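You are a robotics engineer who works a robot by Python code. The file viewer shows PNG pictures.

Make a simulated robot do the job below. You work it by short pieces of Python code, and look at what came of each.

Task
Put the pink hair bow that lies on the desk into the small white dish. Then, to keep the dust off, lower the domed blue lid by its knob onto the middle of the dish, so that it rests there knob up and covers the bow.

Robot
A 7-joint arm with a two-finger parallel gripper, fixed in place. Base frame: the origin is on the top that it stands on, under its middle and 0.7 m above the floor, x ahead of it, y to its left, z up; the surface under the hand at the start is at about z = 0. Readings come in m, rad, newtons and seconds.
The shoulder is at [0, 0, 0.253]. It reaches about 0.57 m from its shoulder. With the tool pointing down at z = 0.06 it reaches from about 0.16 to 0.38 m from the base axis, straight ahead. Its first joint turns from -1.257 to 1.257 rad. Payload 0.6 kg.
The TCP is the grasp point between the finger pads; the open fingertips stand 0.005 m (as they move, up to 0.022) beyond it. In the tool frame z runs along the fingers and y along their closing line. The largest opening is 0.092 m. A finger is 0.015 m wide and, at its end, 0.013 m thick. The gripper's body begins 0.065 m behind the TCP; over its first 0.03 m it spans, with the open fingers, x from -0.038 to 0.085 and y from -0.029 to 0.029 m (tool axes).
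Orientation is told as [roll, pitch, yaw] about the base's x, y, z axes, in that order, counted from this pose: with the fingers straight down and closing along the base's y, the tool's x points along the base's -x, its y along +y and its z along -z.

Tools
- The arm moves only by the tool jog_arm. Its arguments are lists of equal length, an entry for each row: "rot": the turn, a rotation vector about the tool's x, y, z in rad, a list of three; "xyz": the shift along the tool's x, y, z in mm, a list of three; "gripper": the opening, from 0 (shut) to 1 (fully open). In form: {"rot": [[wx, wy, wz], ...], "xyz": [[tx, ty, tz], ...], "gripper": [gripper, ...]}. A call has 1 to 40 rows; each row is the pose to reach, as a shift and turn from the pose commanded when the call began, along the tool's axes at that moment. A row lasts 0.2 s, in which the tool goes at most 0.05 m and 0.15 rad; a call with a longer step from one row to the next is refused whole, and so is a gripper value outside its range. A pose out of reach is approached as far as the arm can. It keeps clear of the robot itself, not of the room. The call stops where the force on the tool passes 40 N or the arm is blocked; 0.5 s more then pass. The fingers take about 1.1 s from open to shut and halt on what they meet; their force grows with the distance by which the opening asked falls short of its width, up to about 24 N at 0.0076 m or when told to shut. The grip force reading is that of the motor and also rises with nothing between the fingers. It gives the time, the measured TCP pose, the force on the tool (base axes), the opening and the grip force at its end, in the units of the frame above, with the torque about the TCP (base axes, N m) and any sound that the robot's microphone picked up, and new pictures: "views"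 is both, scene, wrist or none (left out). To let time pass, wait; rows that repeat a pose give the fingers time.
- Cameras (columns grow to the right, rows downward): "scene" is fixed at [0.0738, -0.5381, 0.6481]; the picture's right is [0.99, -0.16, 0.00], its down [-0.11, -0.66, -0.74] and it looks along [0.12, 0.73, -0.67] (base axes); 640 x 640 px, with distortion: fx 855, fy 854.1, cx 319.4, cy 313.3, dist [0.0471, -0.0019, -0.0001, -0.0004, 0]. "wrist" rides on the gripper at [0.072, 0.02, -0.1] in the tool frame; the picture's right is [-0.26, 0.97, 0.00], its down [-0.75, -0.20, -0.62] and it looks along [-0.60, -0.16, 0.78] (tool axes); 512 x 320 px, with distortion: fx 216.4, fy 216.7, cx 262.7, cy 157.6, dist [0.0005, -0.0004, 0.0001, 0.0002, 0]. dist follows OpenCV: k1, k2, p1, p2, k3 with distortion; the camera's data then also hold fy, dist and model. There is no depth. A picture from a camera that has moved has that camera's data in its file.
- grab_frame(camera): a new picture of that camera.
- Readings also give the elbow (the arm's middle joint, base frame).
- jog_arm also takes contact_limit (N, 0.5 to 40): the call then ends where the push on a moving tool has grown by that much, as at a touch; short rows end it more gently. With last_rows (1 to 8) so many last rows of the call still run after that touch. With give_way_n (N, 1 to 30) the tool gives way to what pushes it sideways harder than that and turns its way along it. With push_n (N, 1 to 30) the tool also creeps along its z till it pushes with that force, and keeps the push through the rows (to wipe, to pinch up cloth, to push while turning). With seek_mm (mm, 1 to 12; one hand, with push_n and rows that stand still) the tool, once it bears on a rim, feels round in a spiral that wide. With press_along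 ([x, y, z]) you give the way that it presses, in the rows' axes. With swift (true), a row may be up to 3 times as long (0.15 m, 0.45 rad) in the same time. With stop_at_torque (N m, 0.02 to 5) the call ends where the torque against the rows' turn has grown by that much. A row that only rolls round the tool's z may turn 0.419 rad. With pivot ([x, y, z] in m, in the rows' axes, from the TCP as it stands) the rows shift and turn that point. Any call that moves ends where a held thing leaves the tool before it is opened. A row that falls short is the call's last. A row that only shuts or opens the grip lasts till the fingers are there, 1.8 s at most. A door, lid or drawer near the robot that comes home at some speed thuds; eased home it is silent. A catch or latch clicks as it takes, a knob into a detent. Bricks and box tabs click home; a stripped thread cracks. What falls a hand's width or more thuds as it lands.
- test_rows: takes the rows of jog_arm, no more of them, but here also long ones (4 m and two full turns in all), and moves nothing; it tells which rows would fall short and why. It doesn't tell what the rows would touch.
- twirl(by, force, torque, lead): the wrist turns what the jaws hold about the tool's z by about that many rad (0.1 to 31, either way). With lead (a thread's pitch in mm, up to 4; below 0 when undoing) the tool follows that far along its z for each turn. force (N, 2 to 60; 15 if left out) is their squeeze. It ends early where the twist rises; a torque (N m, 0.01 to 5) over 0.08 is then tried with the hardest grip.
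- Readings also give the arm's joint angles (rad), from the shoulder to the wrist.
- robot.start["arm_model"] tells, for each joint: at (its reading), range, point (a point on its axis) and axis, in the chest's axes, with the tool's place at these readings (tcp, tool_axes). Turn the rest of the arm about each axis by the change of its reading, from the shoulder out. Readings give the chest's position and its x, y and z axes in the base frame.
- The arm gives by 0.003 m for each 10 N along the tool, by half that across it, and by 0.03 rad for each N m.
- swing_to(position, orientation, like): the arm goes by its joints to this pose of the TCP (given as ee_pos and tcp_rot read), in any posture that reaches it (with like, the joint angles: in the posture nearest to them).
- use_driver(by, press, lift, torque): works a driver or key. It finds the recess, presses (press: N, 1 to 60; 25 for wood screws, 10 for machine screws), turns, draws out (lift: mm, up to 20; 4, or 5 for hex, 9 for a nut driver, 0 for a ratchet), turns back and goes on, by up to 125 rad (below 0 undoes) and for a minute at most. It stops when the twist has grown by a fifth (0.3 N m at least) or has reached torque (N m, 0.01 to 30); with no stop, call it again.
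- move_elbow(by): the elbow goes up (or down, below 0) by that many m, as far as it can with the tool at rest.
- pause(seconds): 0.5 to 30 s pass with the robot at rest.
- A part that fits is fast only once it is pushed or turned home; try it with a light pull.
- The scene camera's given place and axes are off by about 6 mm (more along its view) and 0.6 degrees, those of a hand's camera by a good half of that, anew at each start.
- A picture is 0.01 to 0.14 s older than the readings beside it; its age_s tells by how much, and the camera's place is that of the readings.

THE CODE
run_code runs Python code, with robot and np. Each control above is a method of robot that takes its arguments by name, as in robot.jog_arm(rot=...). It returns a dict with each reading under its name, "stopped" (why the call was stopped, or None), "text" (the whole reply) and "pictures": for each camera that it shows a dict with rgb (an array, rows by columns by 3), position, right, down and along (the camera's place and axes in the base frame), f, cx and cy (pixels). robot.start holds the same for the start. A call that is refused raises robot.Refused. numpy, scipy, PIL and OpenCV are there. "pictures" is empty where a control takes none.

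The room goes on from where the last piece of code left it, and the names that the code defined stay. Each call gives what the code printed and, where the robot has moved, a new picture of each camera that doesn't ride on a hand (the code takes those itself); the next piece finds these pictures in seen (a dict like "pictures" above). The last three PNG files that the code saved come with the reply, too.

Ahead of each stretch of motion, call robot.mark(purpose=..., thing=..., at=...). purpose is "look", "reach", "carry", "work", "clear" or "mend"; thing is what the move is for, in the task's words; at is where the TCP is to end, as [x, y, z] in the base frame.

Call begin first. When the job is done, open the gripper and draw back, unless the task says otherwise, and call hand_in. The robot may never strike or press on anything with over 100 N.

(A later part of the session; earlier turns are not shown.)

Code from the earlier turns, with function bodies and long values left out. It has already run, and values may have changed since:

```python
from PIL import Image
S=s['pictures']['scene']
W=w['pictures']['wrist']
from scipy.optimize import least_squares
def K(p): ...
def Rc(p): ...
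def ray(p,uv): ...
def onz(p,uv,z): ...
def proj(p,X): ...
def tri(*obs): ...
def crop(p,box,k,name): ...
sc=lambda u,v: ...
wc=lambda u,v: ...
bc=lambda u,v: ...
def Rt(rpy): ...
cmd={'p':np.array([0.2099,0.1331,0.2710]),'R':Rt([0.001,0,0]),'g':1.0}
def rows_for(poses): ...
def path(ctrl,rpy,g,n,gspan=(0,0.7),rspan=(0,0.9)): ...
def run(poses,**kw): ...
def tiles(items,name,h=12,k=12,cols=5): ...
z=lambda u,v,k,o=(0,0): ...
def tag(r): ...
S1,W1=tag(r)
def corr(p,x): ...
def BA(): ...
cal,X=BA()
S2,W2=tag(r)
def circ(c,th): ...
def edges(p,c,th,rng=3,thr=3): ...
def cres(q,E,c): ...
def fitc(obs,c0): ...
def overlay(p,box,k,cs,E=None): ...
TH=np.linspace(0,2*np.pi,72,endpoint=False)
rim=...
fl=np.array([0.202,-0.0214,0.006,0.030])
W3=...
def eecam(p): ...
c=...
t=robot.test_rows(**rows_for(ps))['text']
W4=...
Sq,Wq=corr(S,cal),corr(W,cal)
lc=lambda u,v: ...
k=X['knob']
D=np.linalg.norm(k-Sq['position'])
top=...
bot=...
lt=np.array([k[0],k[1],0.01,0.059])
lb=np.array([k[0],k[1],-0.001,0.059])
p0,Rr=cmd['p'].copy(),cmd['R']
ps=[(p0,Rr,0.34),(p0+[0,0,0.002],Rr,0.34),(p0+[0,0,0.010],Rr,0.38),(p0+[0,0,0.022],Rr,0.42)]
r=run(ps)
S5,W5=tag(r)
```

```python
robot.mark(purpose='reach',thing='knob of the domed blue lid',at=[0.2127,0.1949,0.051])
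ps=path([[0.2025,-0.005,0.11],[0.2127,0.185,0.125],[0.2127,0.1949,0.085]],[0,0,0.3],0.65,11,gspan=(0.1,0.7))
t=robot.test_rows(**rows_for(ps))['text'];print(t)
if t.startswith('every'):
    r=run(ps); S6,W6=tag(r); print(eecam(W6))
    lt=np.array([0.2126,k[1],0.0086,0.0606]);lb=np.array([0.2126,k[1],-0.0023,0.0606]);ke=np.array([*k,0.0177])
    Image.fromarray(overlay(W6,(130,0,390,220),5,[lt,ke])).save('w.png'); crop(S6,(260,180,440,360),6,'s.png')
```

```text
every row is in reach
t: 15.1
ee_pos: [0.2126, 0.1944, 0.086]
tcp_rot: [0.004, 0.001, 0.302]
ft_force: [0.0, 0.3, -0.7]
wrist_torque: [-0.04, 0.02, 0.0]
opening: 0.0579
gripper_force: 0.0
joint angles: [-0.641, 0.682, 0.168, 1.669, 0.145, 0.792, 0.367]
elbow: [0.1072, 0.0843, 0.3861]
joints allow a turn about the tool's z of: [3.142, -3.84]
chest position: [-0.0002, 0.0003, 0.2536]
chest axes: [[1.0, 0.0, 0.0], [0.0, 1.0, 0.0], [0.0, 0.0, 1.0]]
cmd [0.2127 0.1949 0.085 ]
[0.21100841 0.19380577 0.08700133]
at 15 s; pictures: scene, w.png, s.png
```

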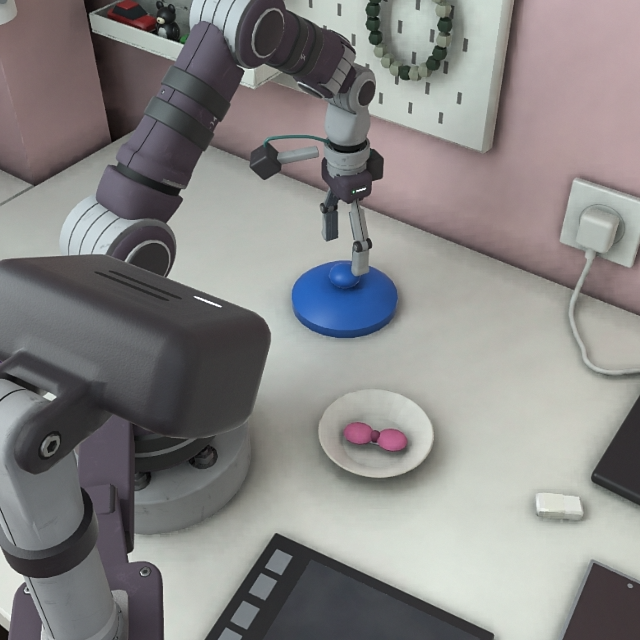

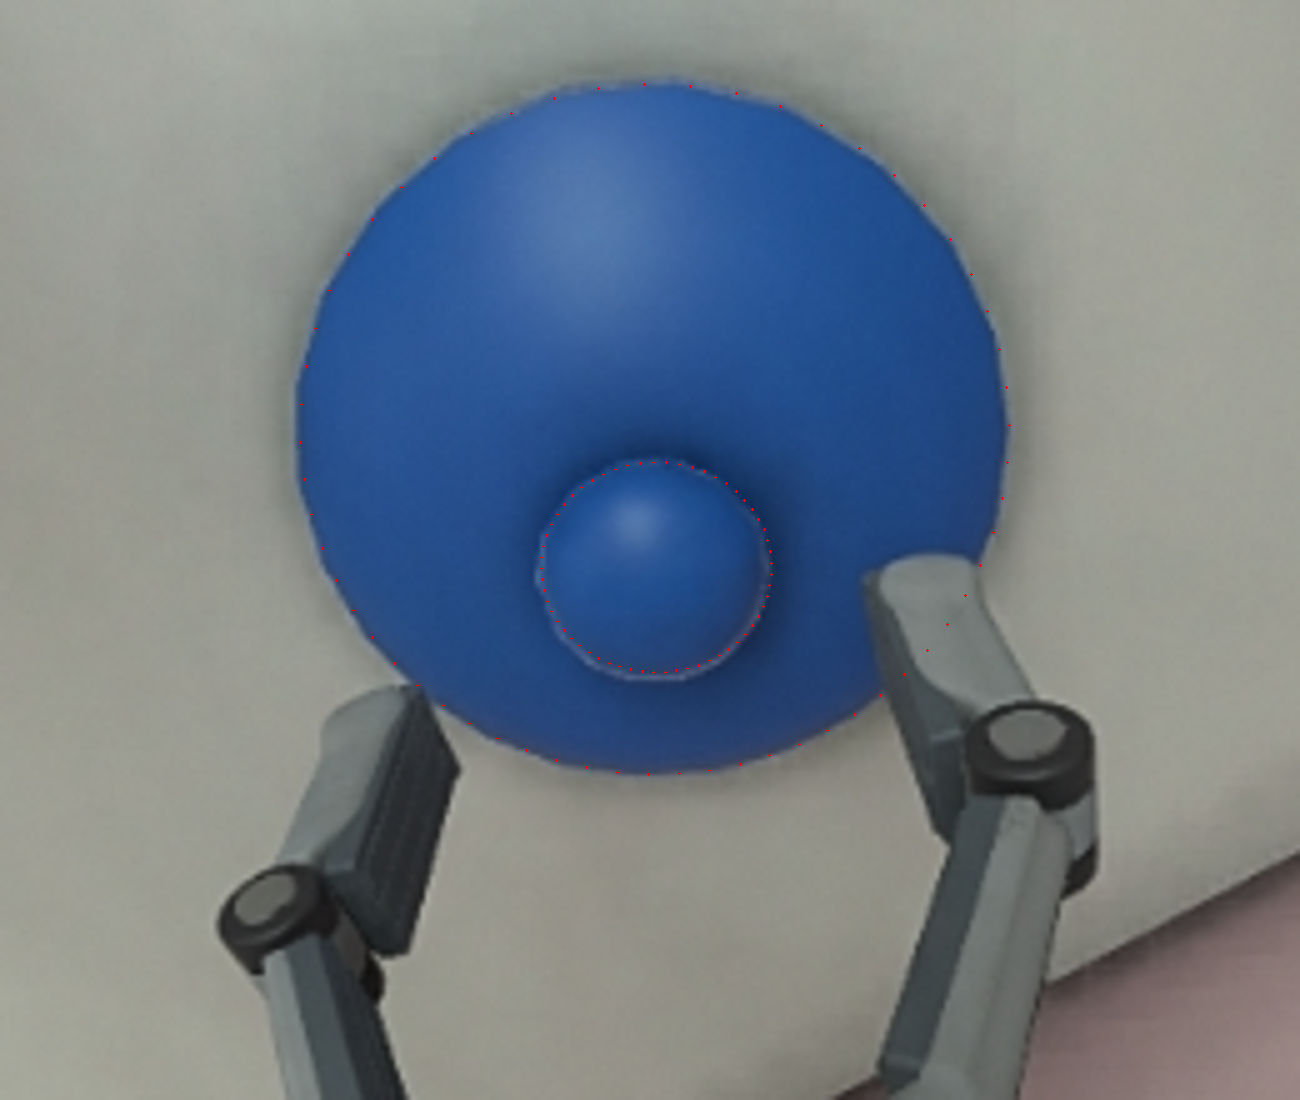

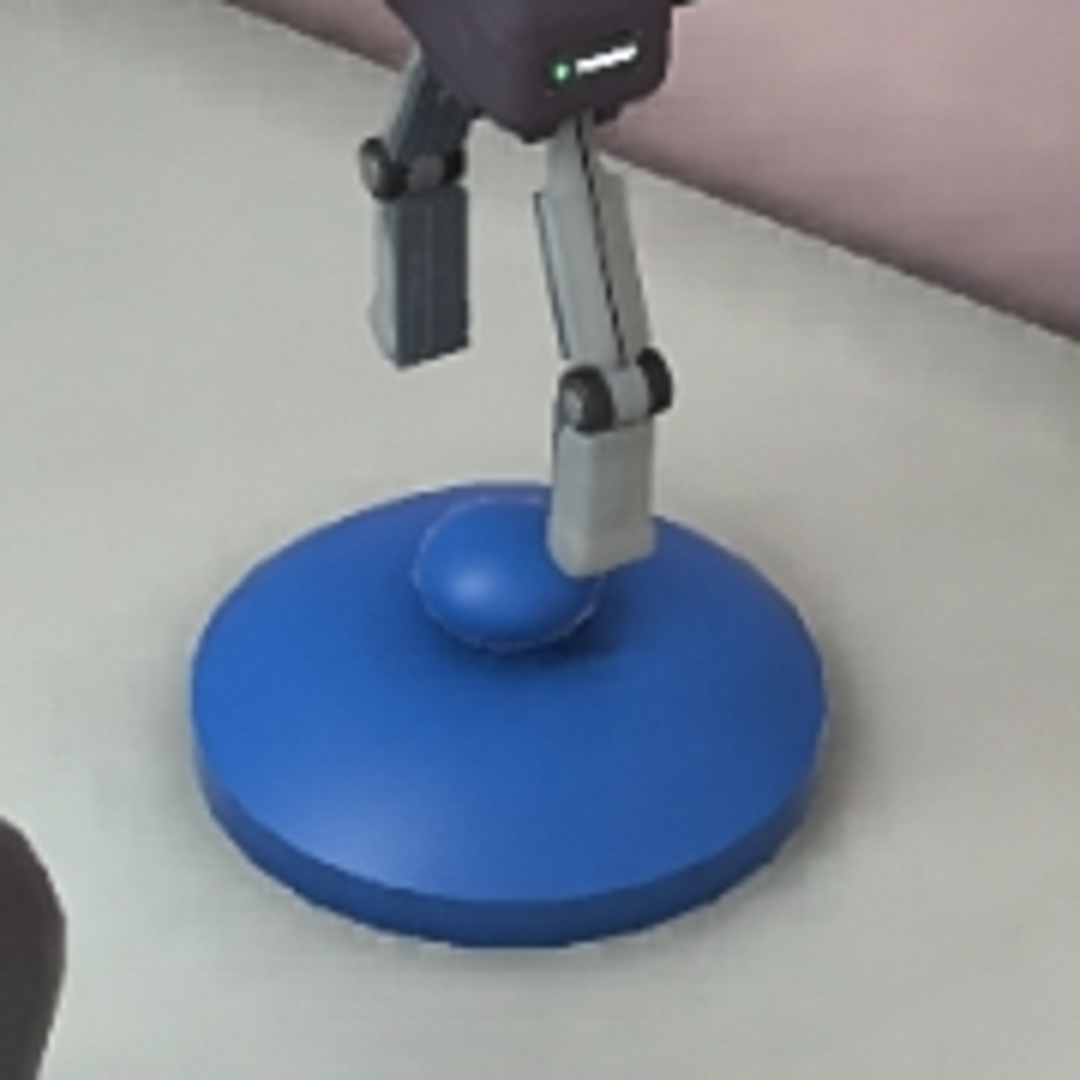

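```python
ps=path([[0.2135,0.1950,0.0495]],None,0.60,4)
ps+=[ps[-1],(ps[-1][0],ps[-1][1],0.27)]
r=run(ps); S7,W7=tag(r); print(eecam(W7))
Image.fromarray(overlay(W7,(130,0,390,220),5,[lt,ke])).save('w.png'); Image.fromarray(overlay(S7,(260,180,440,360),6,[lt,lb])).save('s.png')
```

```text
t: 17.2
ee_pos: [0.2119, 0.1944, 0.0508]
tcp_rot: [0.006, 0.001, 0.302]
ft_force: [-0.7, 0.4, -0.7]
mean force: [0.12, 0.27, 0.05]
wrist_torque: [0.01, 0.02, 0.0]
opening: 0.0351
gripper_force: 19.8
joint angles: [-0.644, 0.808, 0.161, 1.663, 0.141, 0.672, 0.365]
elbow: [0.1217, 0.0962, 0.3676]
joints allow a turn about the tool's z of: [3.142, -3.84]
chest position: [-0.0002, 0.0003, 0.2536]
chest axes: [[1.0, 0.0, 0.0], [0.0, 1.0, 0.0], [0.0, 0.0, 1.0]]
cmd [0.2135 0.195  0.0495]
[0.21147107 0.19516363 0.05056503]
at 17 s; pictures: scene, w.png, s.png
```

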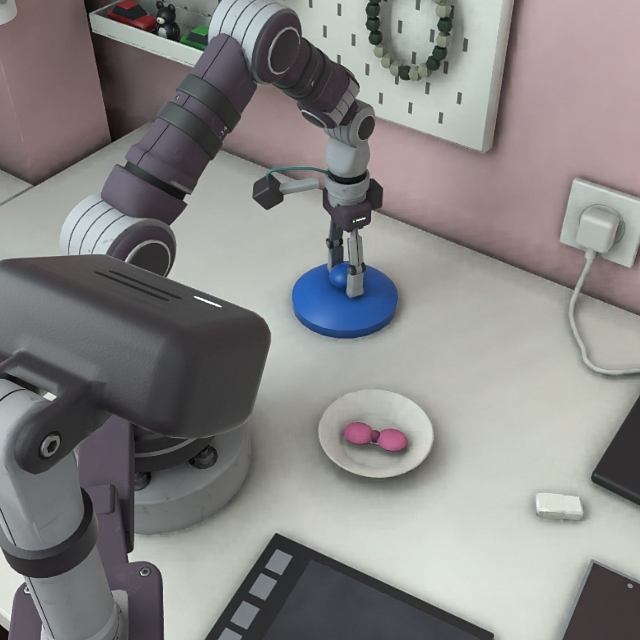

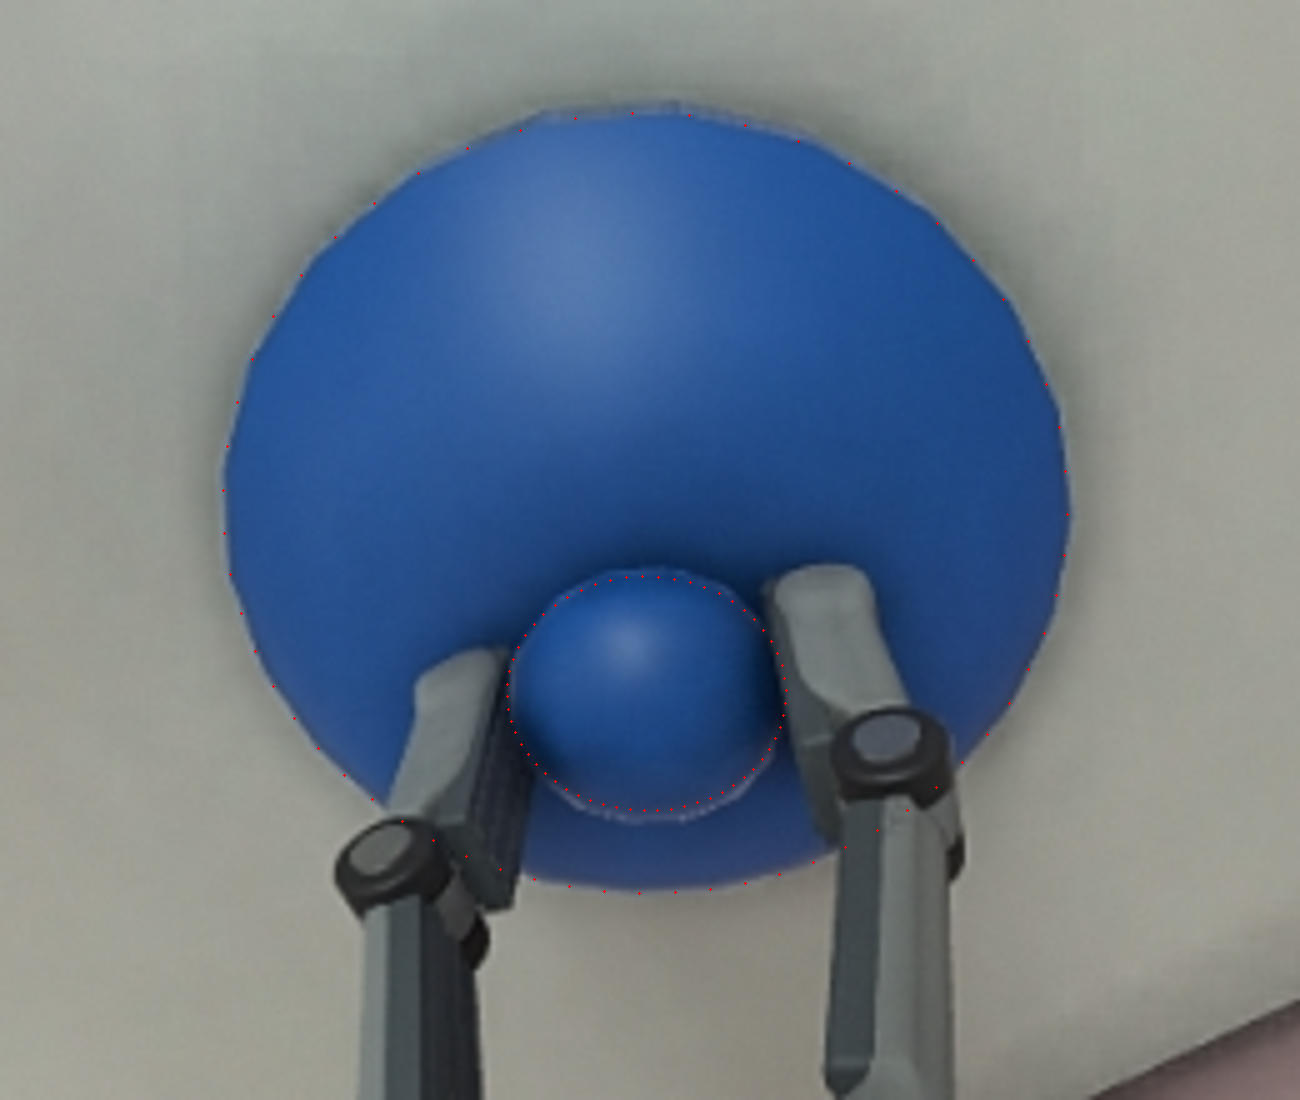

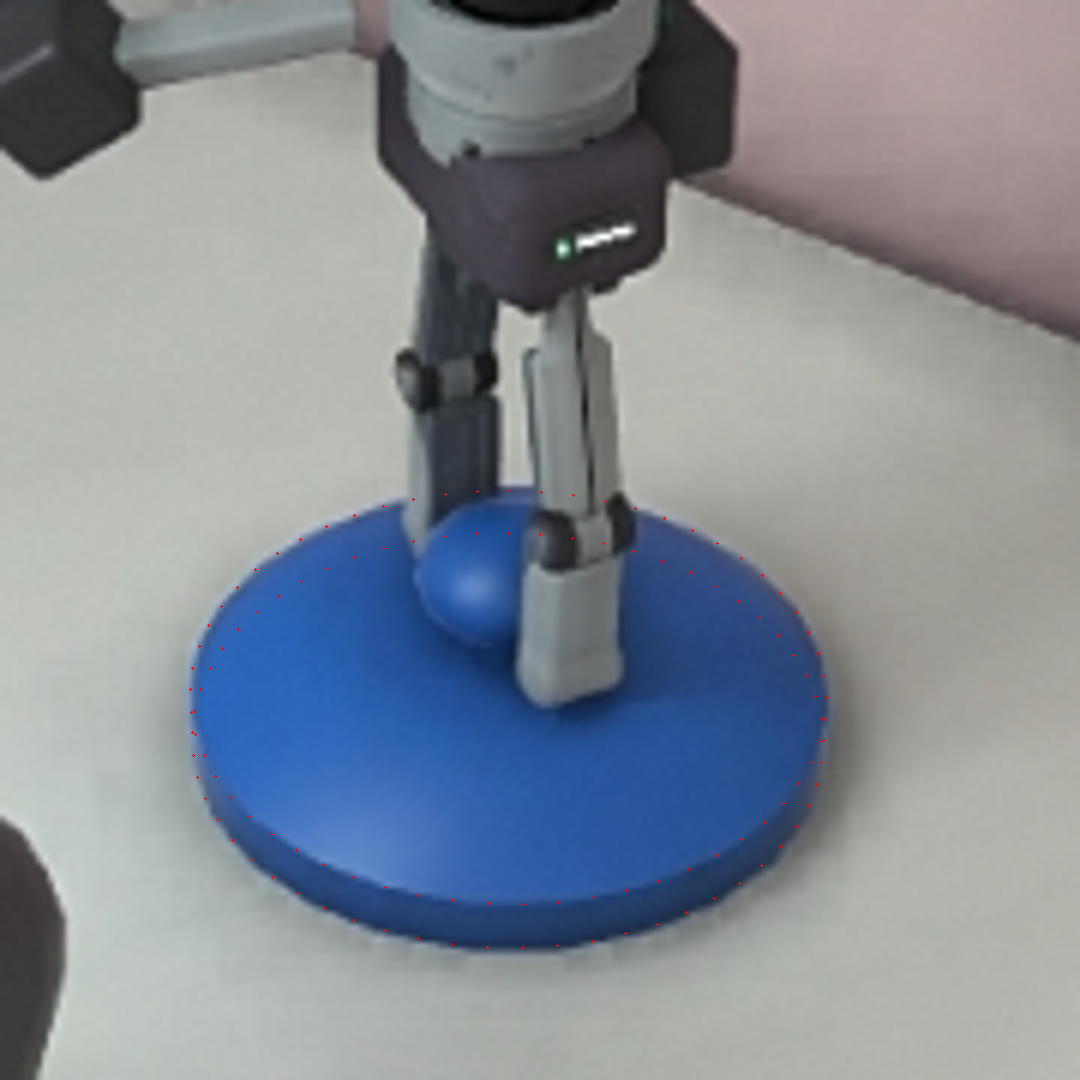

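```python
def fitr(p,c,R,sel=None,rng=3,th=TH):
    c=np.array(c,float);c[3]=R
    for it in range(4):
        E=edges(p,c,th,rng=rng)
        if sel: E=E[sel(E)]
        s=least_squares(lambda x:cres(corr(p,cal),E,[*x,R]),c[:3],x_scale=0.001,loss='cauchy',f_scale=0.4); c[:3]=s.x
    return c
for p in (W3,W4,W5):
    c=fitr(p,rim+[-0.001,0.001,0,0],0.0539,lambda E:E[:,1]<155); print(c.round(4),(c[:3]-eecam(p)).round(4))
c=fitr(W7,lt,0.0606,lambda E:E[:,1]<150); print('lid',c.round(4),(W7['Rt'].T@(c[:3]-eecam(W7))).round(4))
robot.mark(purpose='carry',thing='domed blue lid',at=[0.2025,-0.0203,0.066])
ps=path([[0.2135,0.195,0.125],[0.2025,0.0,0.14],[0.2025,-0.0200,0.094]],[0,0,-0.42],0.27,13,rspan=(0.15,0.9))
t=robot.test_rows(**rows_for(ps))['text'];print(t)
if t.startswith('every'):
    r=run(ps); S8,W8=tag(r); print(eecam(W8))
    c8=fitr(W8,np.r_[eecam(W8)+[0.001,0,-0.042],0],0.0606,lambda E:E[:,1]<150); print('lid',c8.round(4),(W8['Rt'].T@(c8[:3]-eecam(W8))).round(4))
    Image.fromarray(overlay(W8,(130,0,390,220),5,[c8,rim])).save('w.png'); Image.fromarray(overlay(S8,(290,320,470,500),6,[c8,c8-[0,0,0.011,0],rim])).save('s.png')
```

```text
[ 0.2032 -0.0198  0.0193  0.0539] [ 0.0017  0.0011 -0.0425]
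[ 0.2032 -0.0189  0.0187  0.0539] [ 0.0017  0.0002 -0.0127]
[ 0.2033 -0.0207  0.0198  0.0539] [ 0.0017  0.0001 -0.034 ]
lid [0.2127 0.1951 0.0086 0.0606] [-0.0012 -0.0006  0.042 ]
every row is in reach
t: 19.4
ee_pos: [0.2051, 0.0415, 0.1213]
tcp_rot: [0.0, -0.003, -0.243]
ft_force: [0.4, -0.4, 0.4]
wrist_torque: [0.02, -0.02, 0.01]
opening: 0.0251
gripper_force: 0.0
joint angles: [-0.201, 0.232, 0.002, 2.185, 0.0, 0.721, 0.443]
elbow: [0.062, 0.0134, 0.4335]
joints allow a turn about the tool's z of: [2.443, -3.491]
chest position: [-0.0002, 0.0003, 0.2536]
chest axes: [[1.0, 0.0, 0.0], [0.0, 1.0, 0.0], [0.0, 0.0, 1.0]]
stopped in row 9: the held thing left the tool; the commanded pose is now the measured one
cmd [0.2051 0.0415 0.1213]
[0.20395844 0.04223241 0.12157214]
lid [ 0.2145 -0.0055 -0.0222  0.0606] [-0.0213 -0.0438  0.1439]
at 19 s; pictures: scene, w.png, s.png
```

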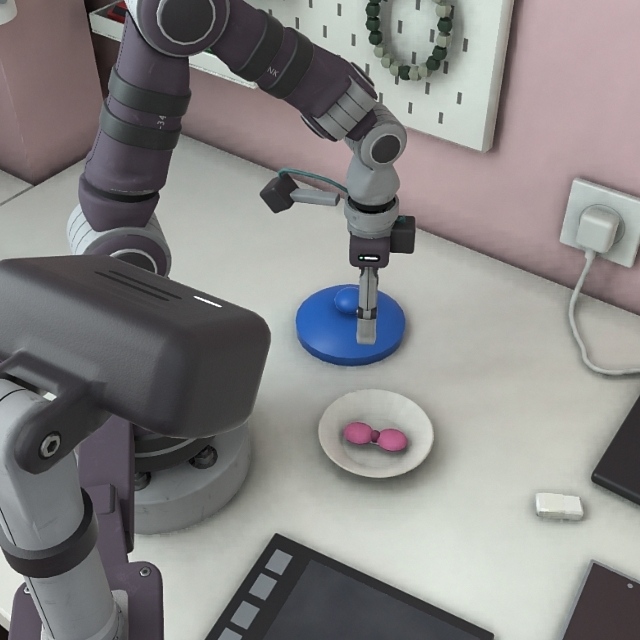

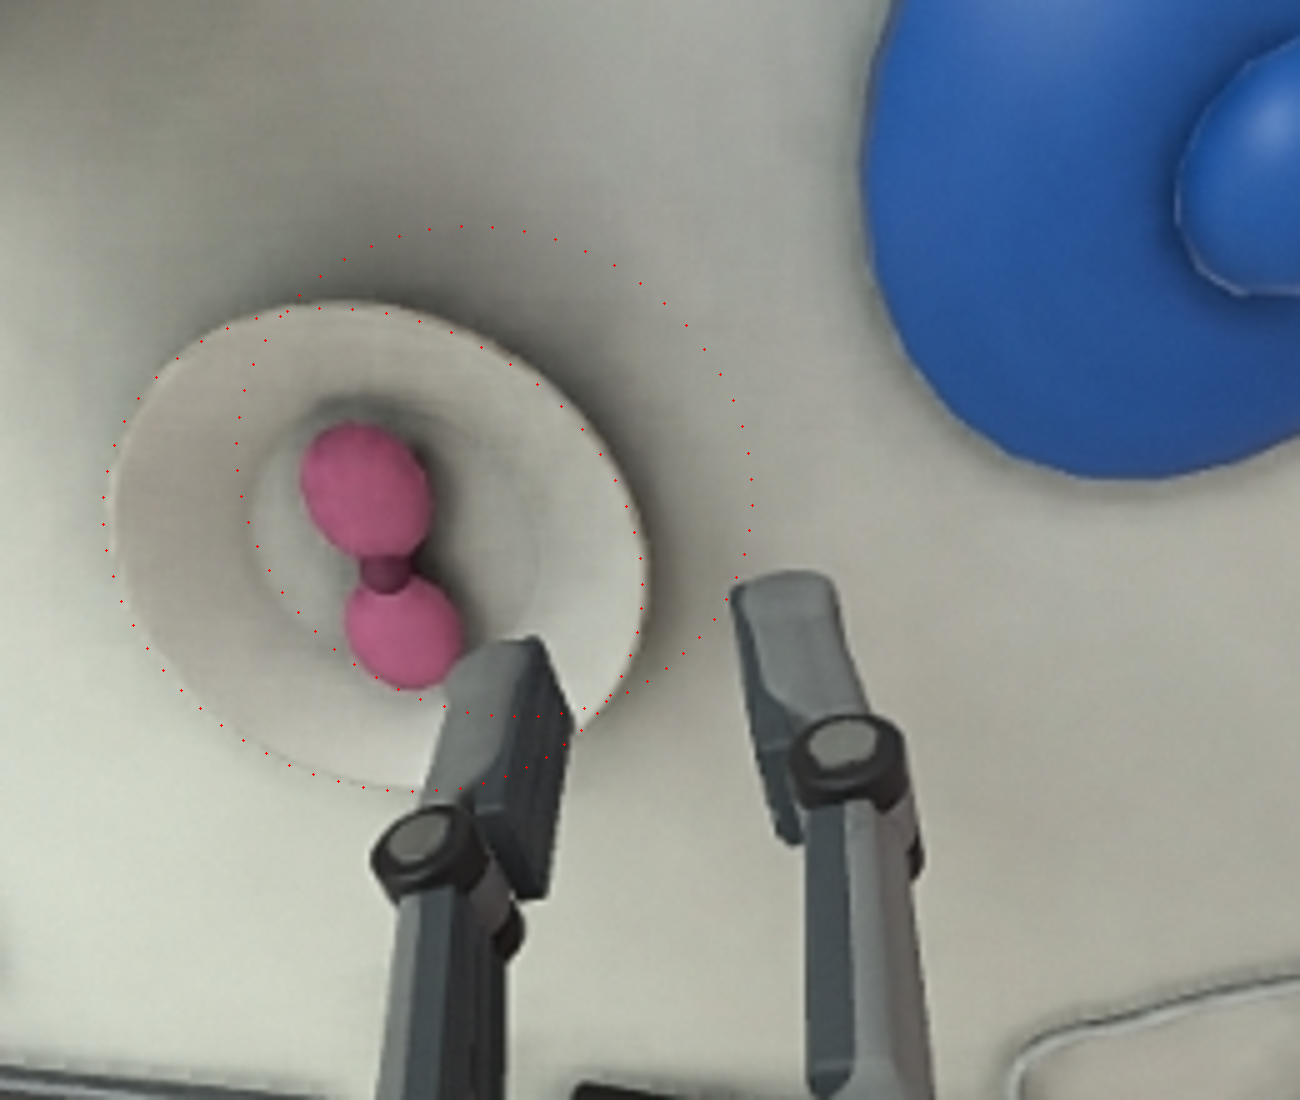

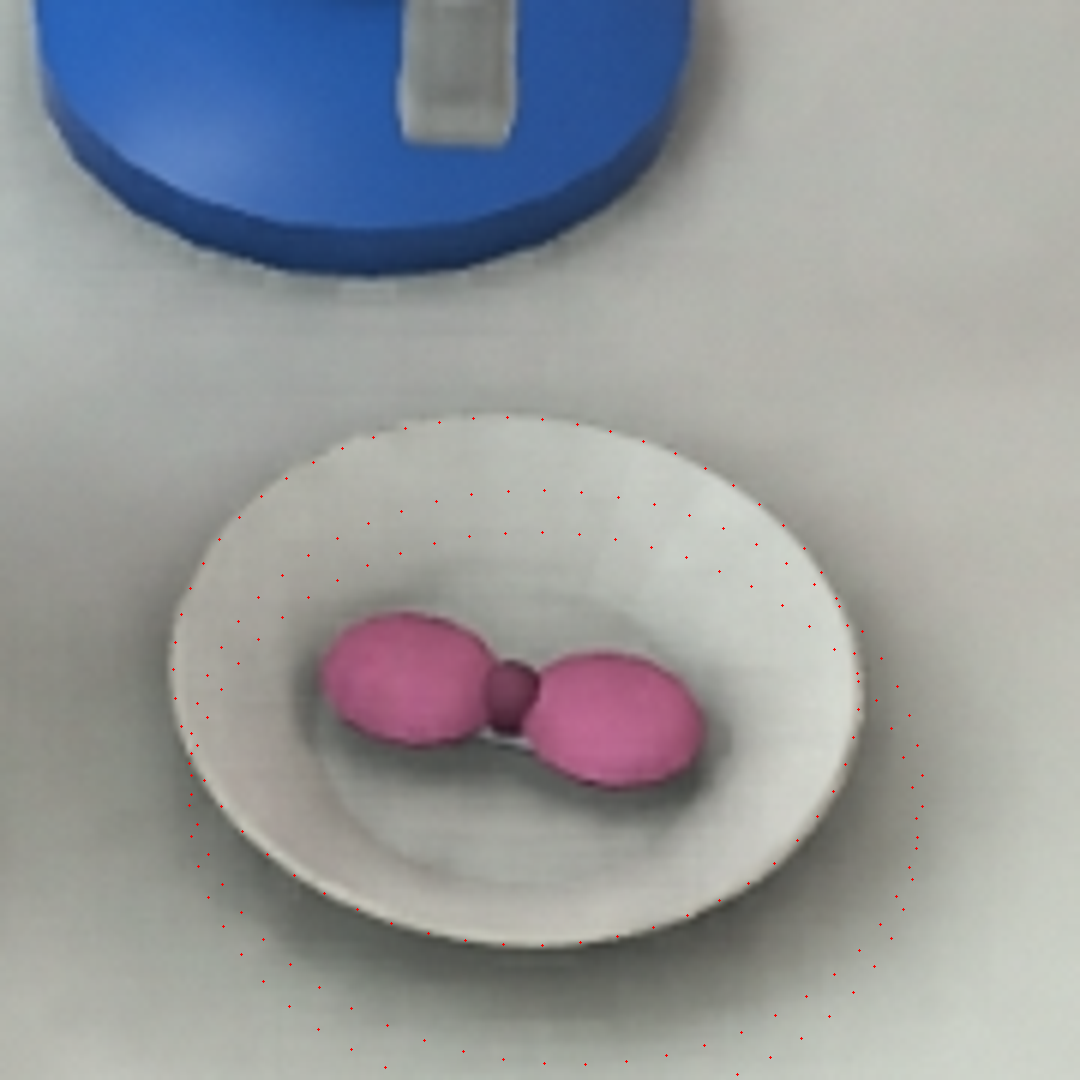

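```python
W8b=robot.grab_frame(camera='wrist')['pictures']['wrist']
crop(W8,(290,0,480,120),7,'w.png'); crop(S8,(285,270,420,375),9,'s.png')
a=np.hstack([W6['rgb'][70:190,195:325],W7['rgb'][80:200,195:325]]).astype(float)
Image.fromarray((255*(a/255)**0.6).astype(np.uint8)).resize((260*6,120*6),Image.BICUBIC).save('a.png')
for q in ps: print(q[0].round(3),end=' ')
print()
print(onz(Sq,(351,324),0.0086))
```

```text
[0.213 0.195 0.053] [0.213 0.193 0.064] [0.213 0.184 0.079] [0.212 0.166 0.093] [0.211 0.142 0.105] [0.209 0.114 0.114] [0.207 0.084 0.119] [0.206 0.054 0.12 ] [0.204 0.027 0.118] [0.203 0.005 0.113] [ 0.203 -0.011  0.105] [ 0.203 -0.018  0.097] [ 0.202 -0.02   0.094] 
[0.21097406 0.14398356 0.0086    ]
at 19 s; pictures: w.png, s.png, a.png
```

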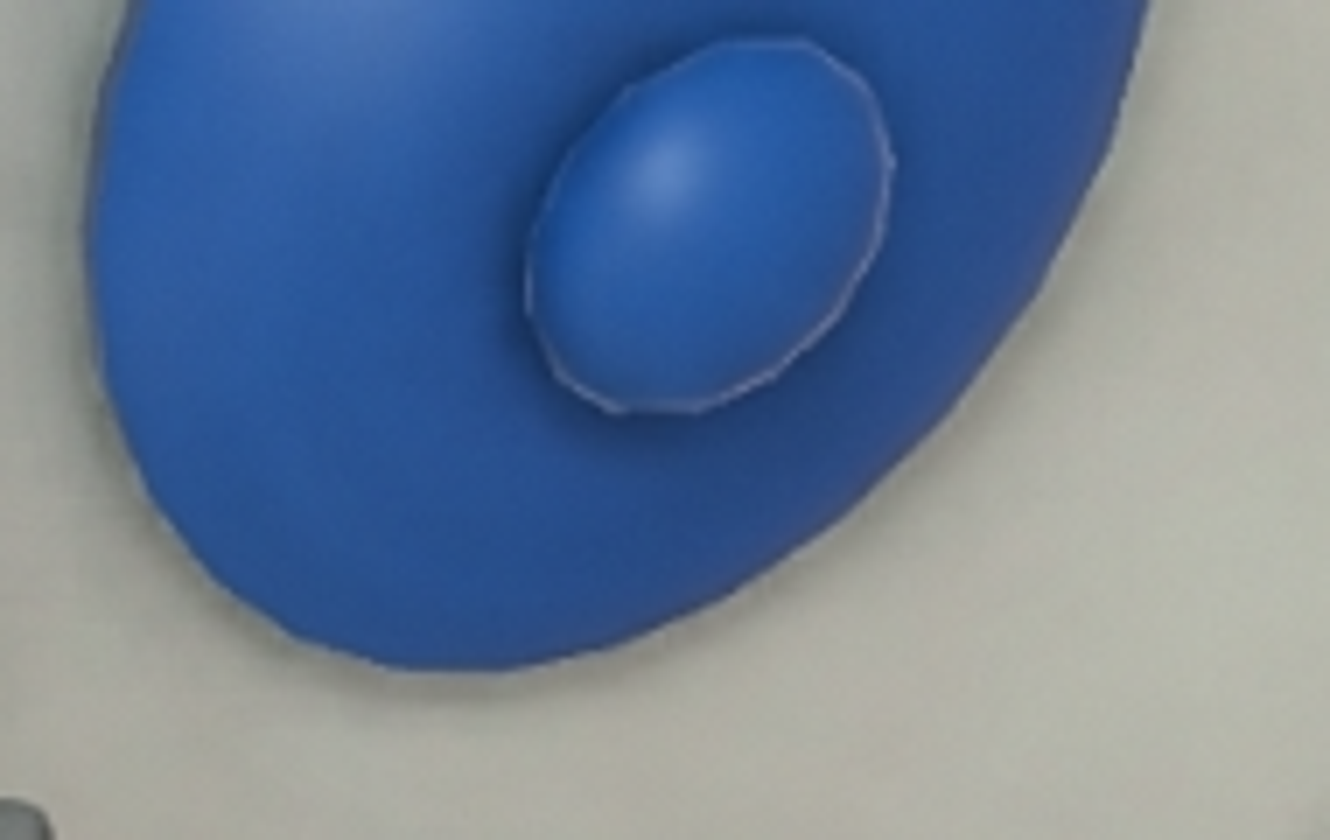

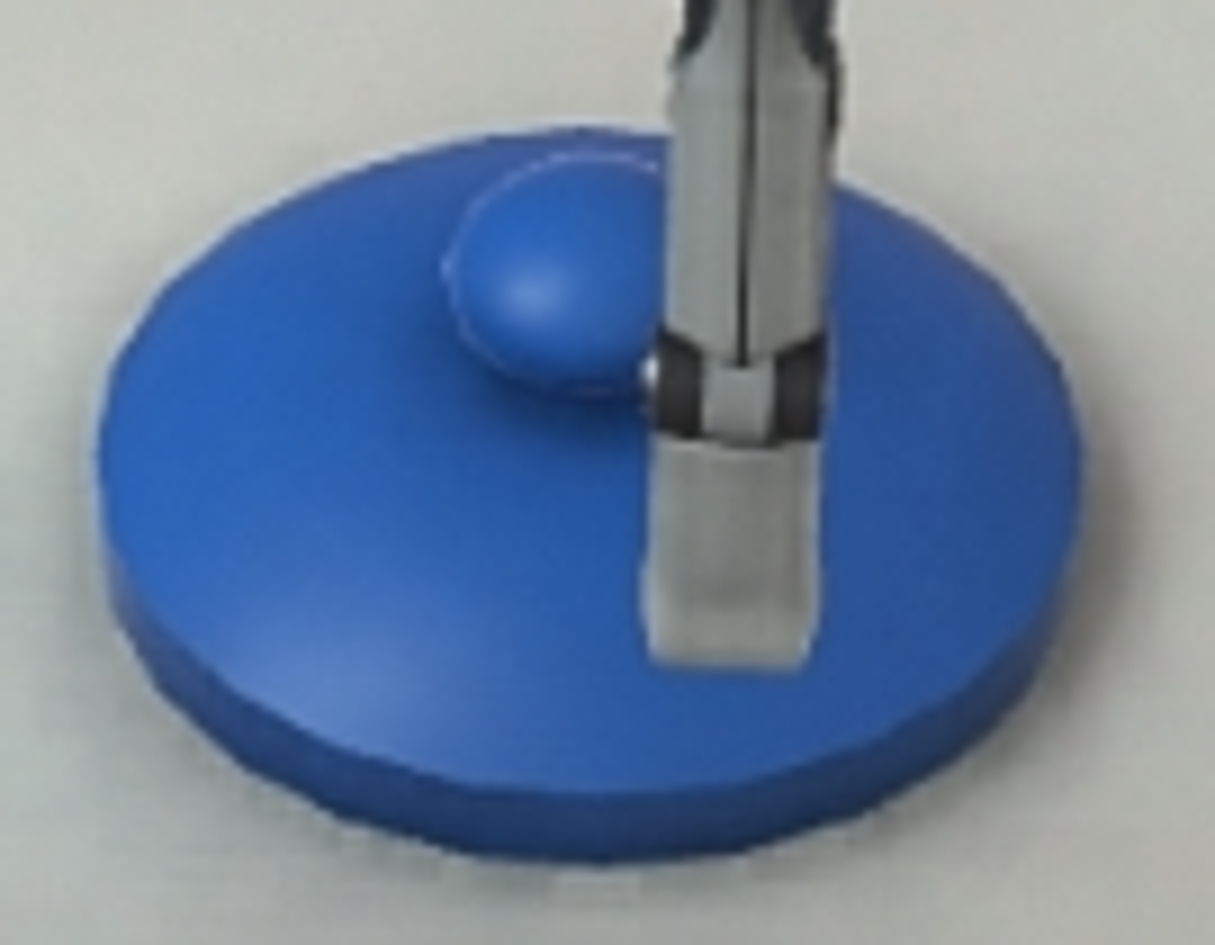

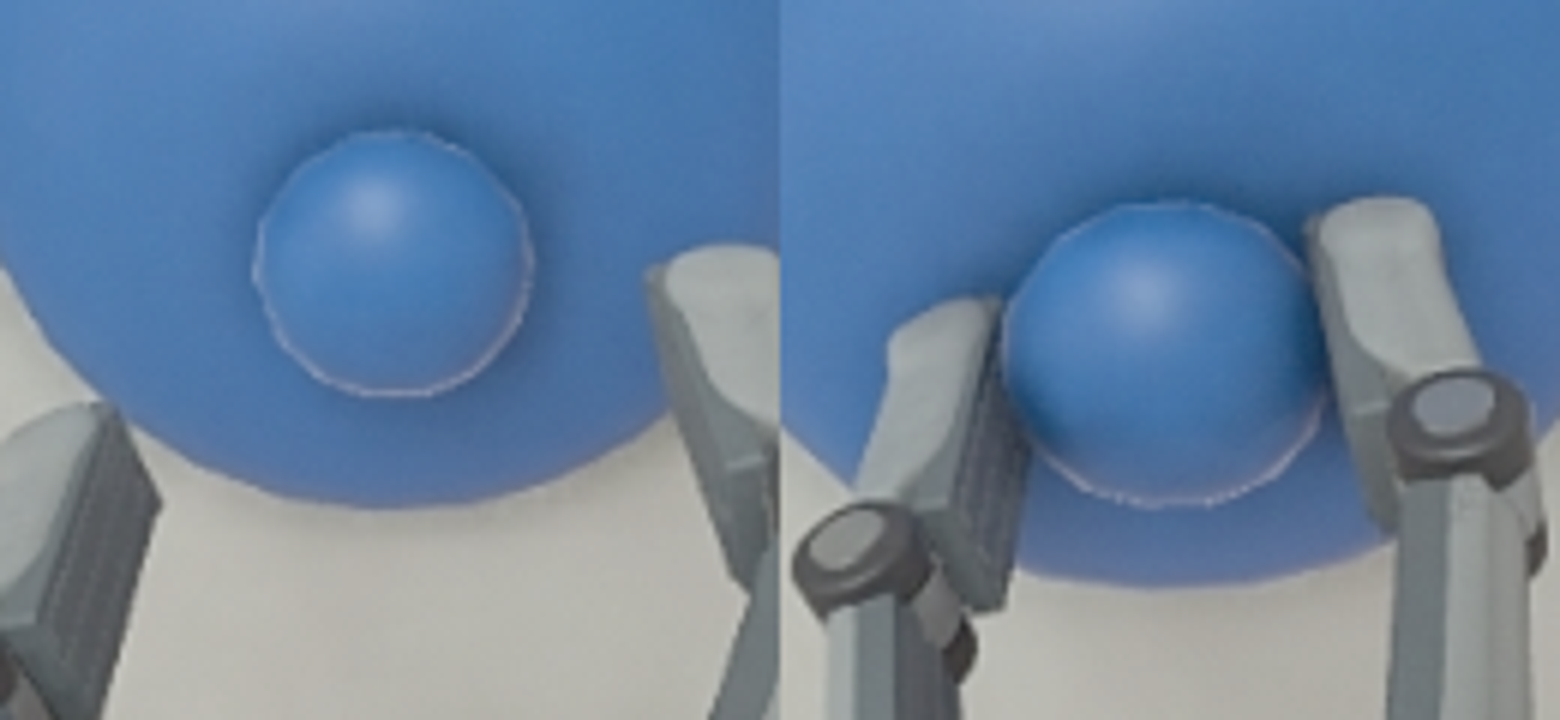

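```python
W8q=corr(W8,cal)
lt2=np.array([0.211,0.146,0.0086,0.0606])
for it in range(3):
    o=[(W8,edges(W8,lt2,TH,rng=4,thr=12)),(S8,edges(S8,lt2,np.linspace(np.pi,2*np.pi,30)-0.15,rng=2.5))]; lt2=fitc(o,lt2)
print('knob',tri((Sq,z(596,273,9,(285,270))),(W8q,z(709,226,7,(290,0)))))
k0=tri((Sq,z(585,275,9,(280,245))),(corr(W6,cal),z(653,569,5,(130,0))),(corr(W7,cal),z(648,694,5,(130,0))));print(k0);k0=k0[0]
def hit(q,uv,c,ax):
    d=ray(q,uv);o=(q['position']-c)/ax;dd=d/ax
    A=dd@dd;B=o@dd;t=(-B-np.sqrt(max(B*B-A*(o@o-1),0)))/A;P=q['position']+t*d;n=(P-c)/ax**2;n/=np.linalg.norm(n);return d-2*(d@n)*n,P
ax=np.array([0.0177,0.0177,0.0116])
for q,uv in [(Sq,z(530,292,9,(280,245))),(corr(W6,cal),z(636,520,5,(130,0))),(corr(W7,cal),z(630,642,5,(130,0))),(Wq,z(958,188,5,(110,0)))]: print(hit(q,uv,k0,ax)[0].round(2))
for h in (0.012,0.015,0.018,0.021):
    Rs=(0.0606**2+h*h)/(2*h);c=np.array([k0[0],k0[1],0.0086+h-Rs])
    print(h,[hit(q,uv,c,np.ones(3)*Rs)[0].round(2).tolist() for q,uv in [(Sq,z(345,675,9,(280,245))),(corr(W6,cal),z(600,225,5,(130,0))),(corr(W7,cal),z(580,260,5,(130,0))),(Wq,z(885,55,5,(110,0)))]])
# fingertip corners at the grip
for uv,sx,sy in [(z(1000-780,297,6,(195,80)),1,-1),(z(1308-780,218,6,(195,80)),1,1)]:
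    print(np.round(uv,1),[proj(corr(W7,cal),eecam(W7)+W7['Rt']@np.array([sx*0.007,sy*0.01755,e]))[0].round(1).tolist() for e in (0.019,0.021)])
```

```text
[0.2111 0.1525 0.0053 0.0627] 0.26 34
[0.2108 0.1524 0.0067 0.062 ] 0.37 54
[0.2106 0.1515 0.0092 0.0609] 0.21 70
knob (array([0.2116, 0.1533, 0.0354]), [0.0005, 0.0005])
(array([0.2124, 0.1948, 0.0365]), [0.0005, 0.0004, 0.0005])
[-0.57 -0.12  0.81]
[-0.6  -0.27  0.75]
[-0.62 -0.19  0.76]
[-0.52 -0.15  0.84]
0.012 [[-0.28, 0.31, 0.91], [-0.36, -0.15, 0.92], [-0.36, -0.16, 0.92], [-0.4, -0.1, 0.91]]
0.015 [[-0.38, 0.19, 0.91], [-0.47, -0.17, 0.86], [-0.49, -0.19, 0.85], [-0.51, -0.14, 0.85]]
0.018 [[-0.48, 0.07, 0.87], [-0.58, -0.2, 0.79], [-0.6, -0.21, 0.77], [-0.6, -0.17, 0.78]]
0.021 [[-0.57, -0.04, 0.82], [-0.67, -0.21, 0.71], [-0.7, -0.22, 0.68], [-0.68, -0.2, 0.7]]
[231.2 129.1] [[230.4, 131.0], [230.8, 129.4]]
[282.6 115.9] [[283.7, 117.9], [283.4, 116.4]]
at 19 s; pictures: none, as the robot has not moved
```

```python
robot.mark(purpose='mend',thing='knob of the domed blue lid',at=[0.211,0.152,0.047])
yw=-0.24
ps=path([[0.2122,0.150,0.118],[0.2122,0.152,0.078]],[0,0,yw],0.65,8,gspan=(0,0.6))
t=robot.test_rows(**rows_for(ps))['text'];print(t)
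if t.startswith('every'):
    r=run(ps); S9,W9=tag(r); print(eecam(W9))
    c9=fitr(W9,[0.211,0.152,0.0086,0],0.0606,lambda E:E[:,1]<150); print('lid',c9.round(4),(c9[:3]-eecam(W9)).round(4))
    Image.fromarray(overlay(W9,(130,0,390,220),5,[c9,[c9[0],c9[1],c9[2]+0.0278,0.0177]])).save('w.png'); Image.fromarray(overlay(S9,(260,200,440,380),6,[c9])).save('s.png')
```

```text
every row is in reach
t: 21.6
ee_pos: [0.2123, 0.153, 0.0774]
tcp_rot: [0.003, -0.002, -0.244]
ft_force: [-0.1, 0.3, -0.1]
wrist_torque: [-0.01, 0.0, -0.01]
opening: 0.0598
gripper_force: 0.1
joint angles: [-0.49, 0.606, 0.197, 1.874, 0.14, 0.66, 0.81]
elbow: [0.1097, 0.064, 0.3985]
joints allow a turn about the tool's z of: [2.443, -4.014]
chest position: [-0.0002, 0.0003, 0.2536]
chest axes: [[1.0, 0.0, 0.0], [0.0, 1.0, 0.0], [0.0, 0.0, 1.0]]
cmd [0.2122 0.152  0.078 ]
[0.21087363 0.15403695 0.07783949]
lid [0.2108 0.1524 0.0083 0.0606] [-0.0001 -0.0017 -0.0695]
at 22 s; pictures: scene, w.png, s.png
```

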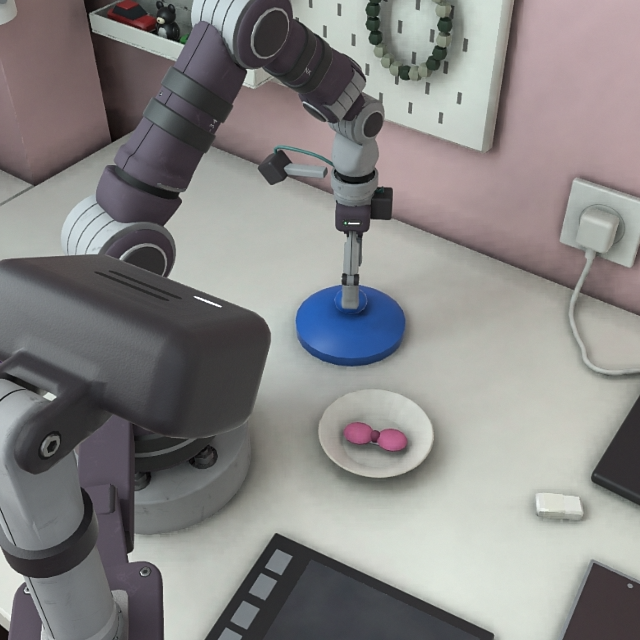

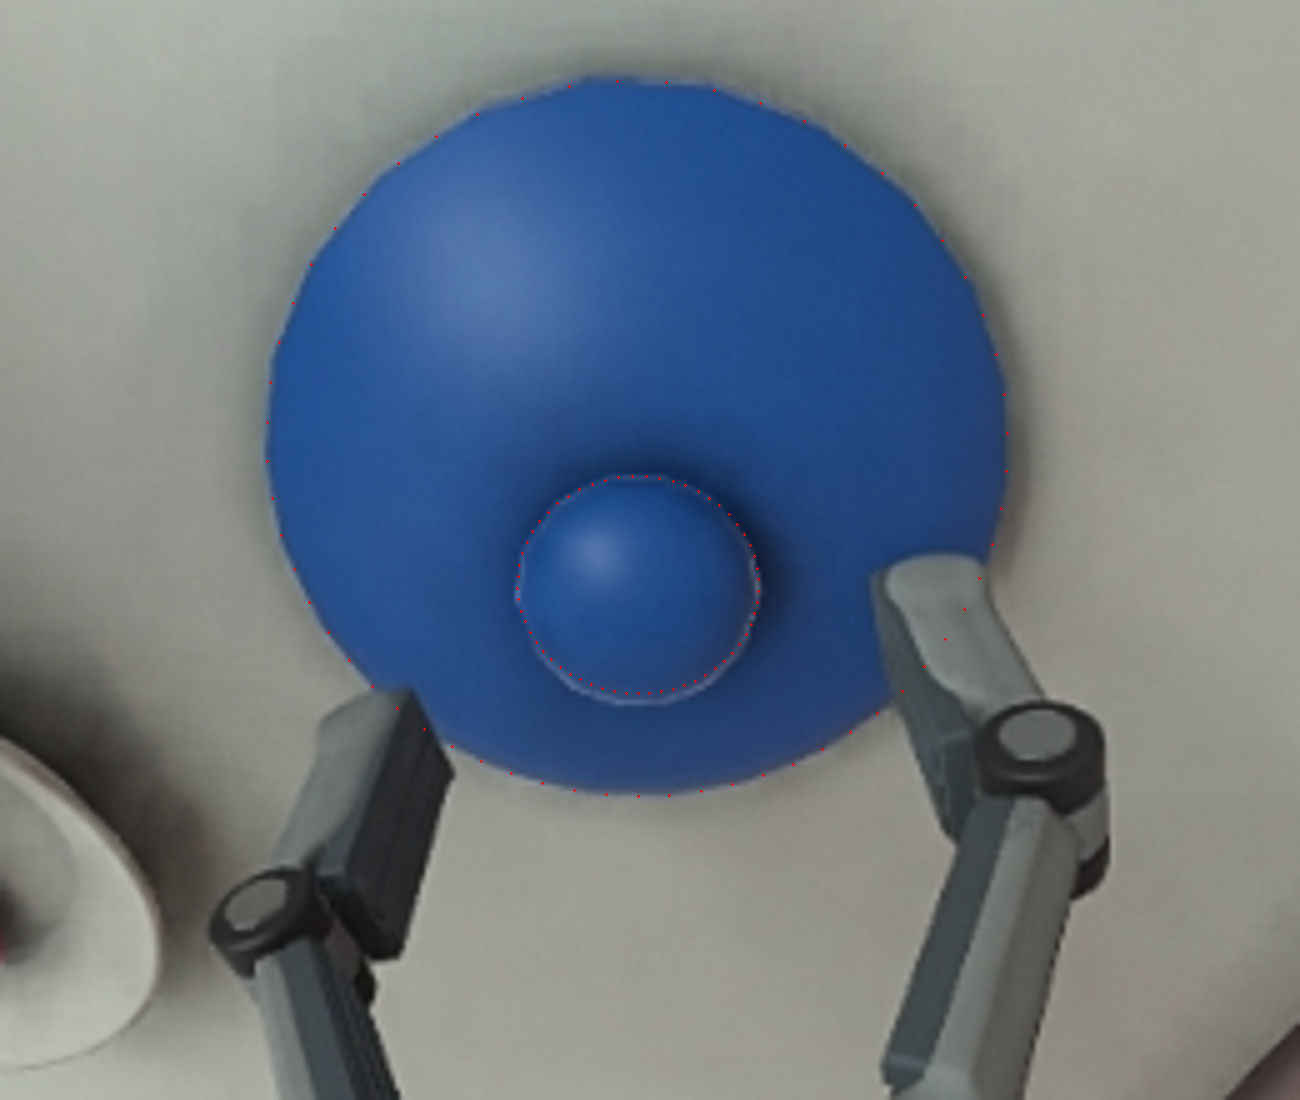

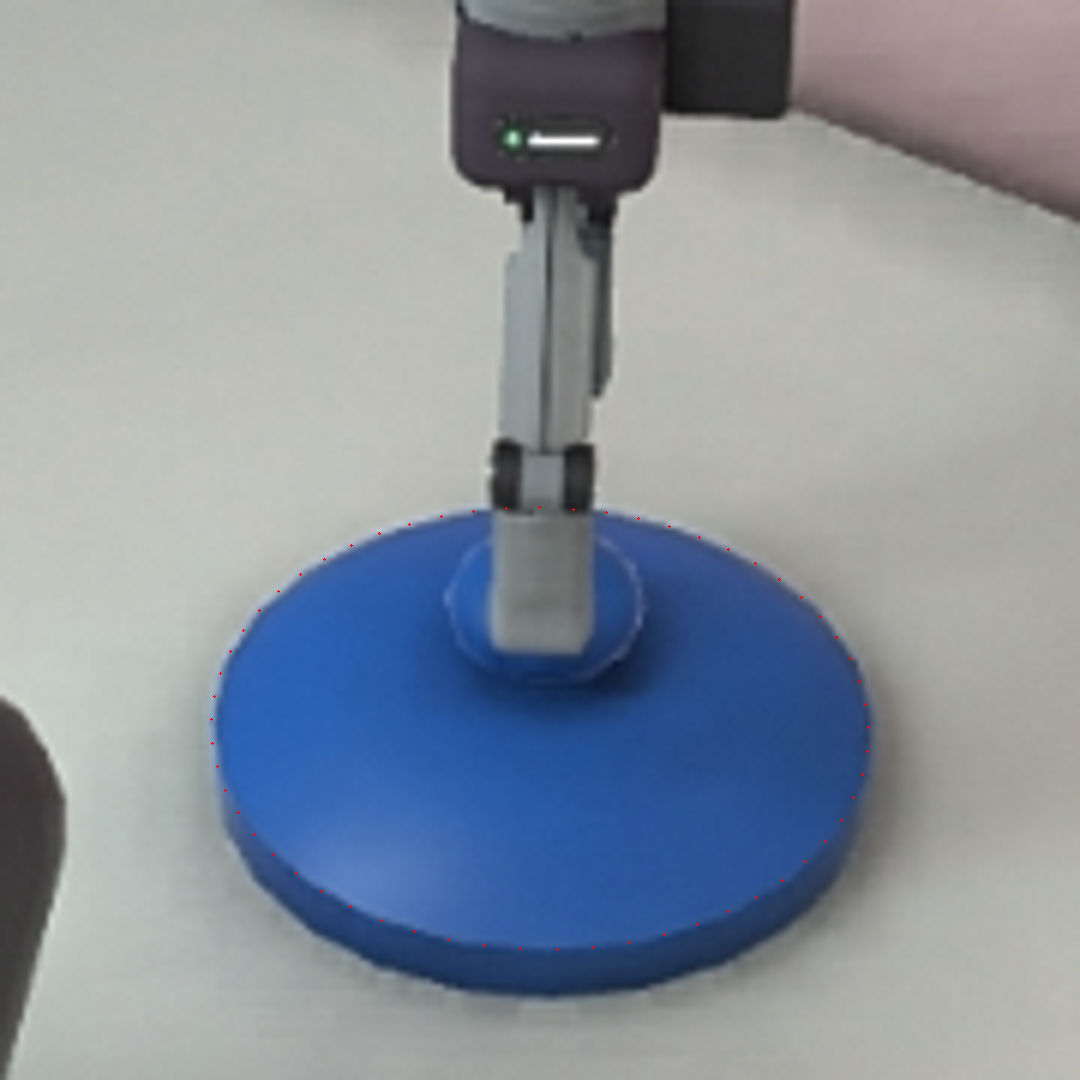

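```python
ps=path([[0.2120,0.1505,0.047]],None,0.60,4)
ps+=[ps[-1],(ps[-1][0],ps[-1][1],0.0)]
r=run(ps); S10,W10=tag(r); print(eecam(W10))
def lidpose(p,dz=0.0385):
    c=fitr(p,np.r_[eecam(p)+[0,0,-dz],0],0.0606,lambda E:E[:,1]<150); print('lid',c.round(4),(c[:3]-eecam(p)).round(4)); return c
c10=lidpose(W10)
Image.fromarray(overlay(W10,(130,0,390,220),5,[c10])).save('w.png'); Image.fromarray(overlay(S10,(260,200,440,380),6,[c9])).save('s.png')
```

```text
t: 23.9
ee_pos: [0.2124, 0.1521, 0.0491]
tcp_rot: [-0.004, 0.0, -0.243]
ft_force: [-0.4, 0.8, 6.7]
mean force: [0.38, 0.72, 3.17]
wrist_torque: [-0.31, 0.13, 0.01]
opening: 0.0348
gripper_force: 23.8
joint angles: [-0.501, 0.717, 0.185, 1.869, 0.148, 0.562, 0.805]
elbow: [0.1227, 0.0691, 0.382]
joints allow a turn about the tool's z of: [2.443, -4.014]
chest position: [-0.0002, 0.0003, 0.2536]
chest axes: [[1.0, 0.0, 0.0], [0.0, 1.0, 0.0], [0.0, 0.0, 1.0]]
cmd [0.212  0.1505 0.047 ]
[0.21050253 0.15172726 0.05027061]
lid [0.2109 0.1516 0.0097 0.0606] [ 0.0004 -0.0002 -0.0405]
at 24 s; pictures: scene, w.png, s.png
```

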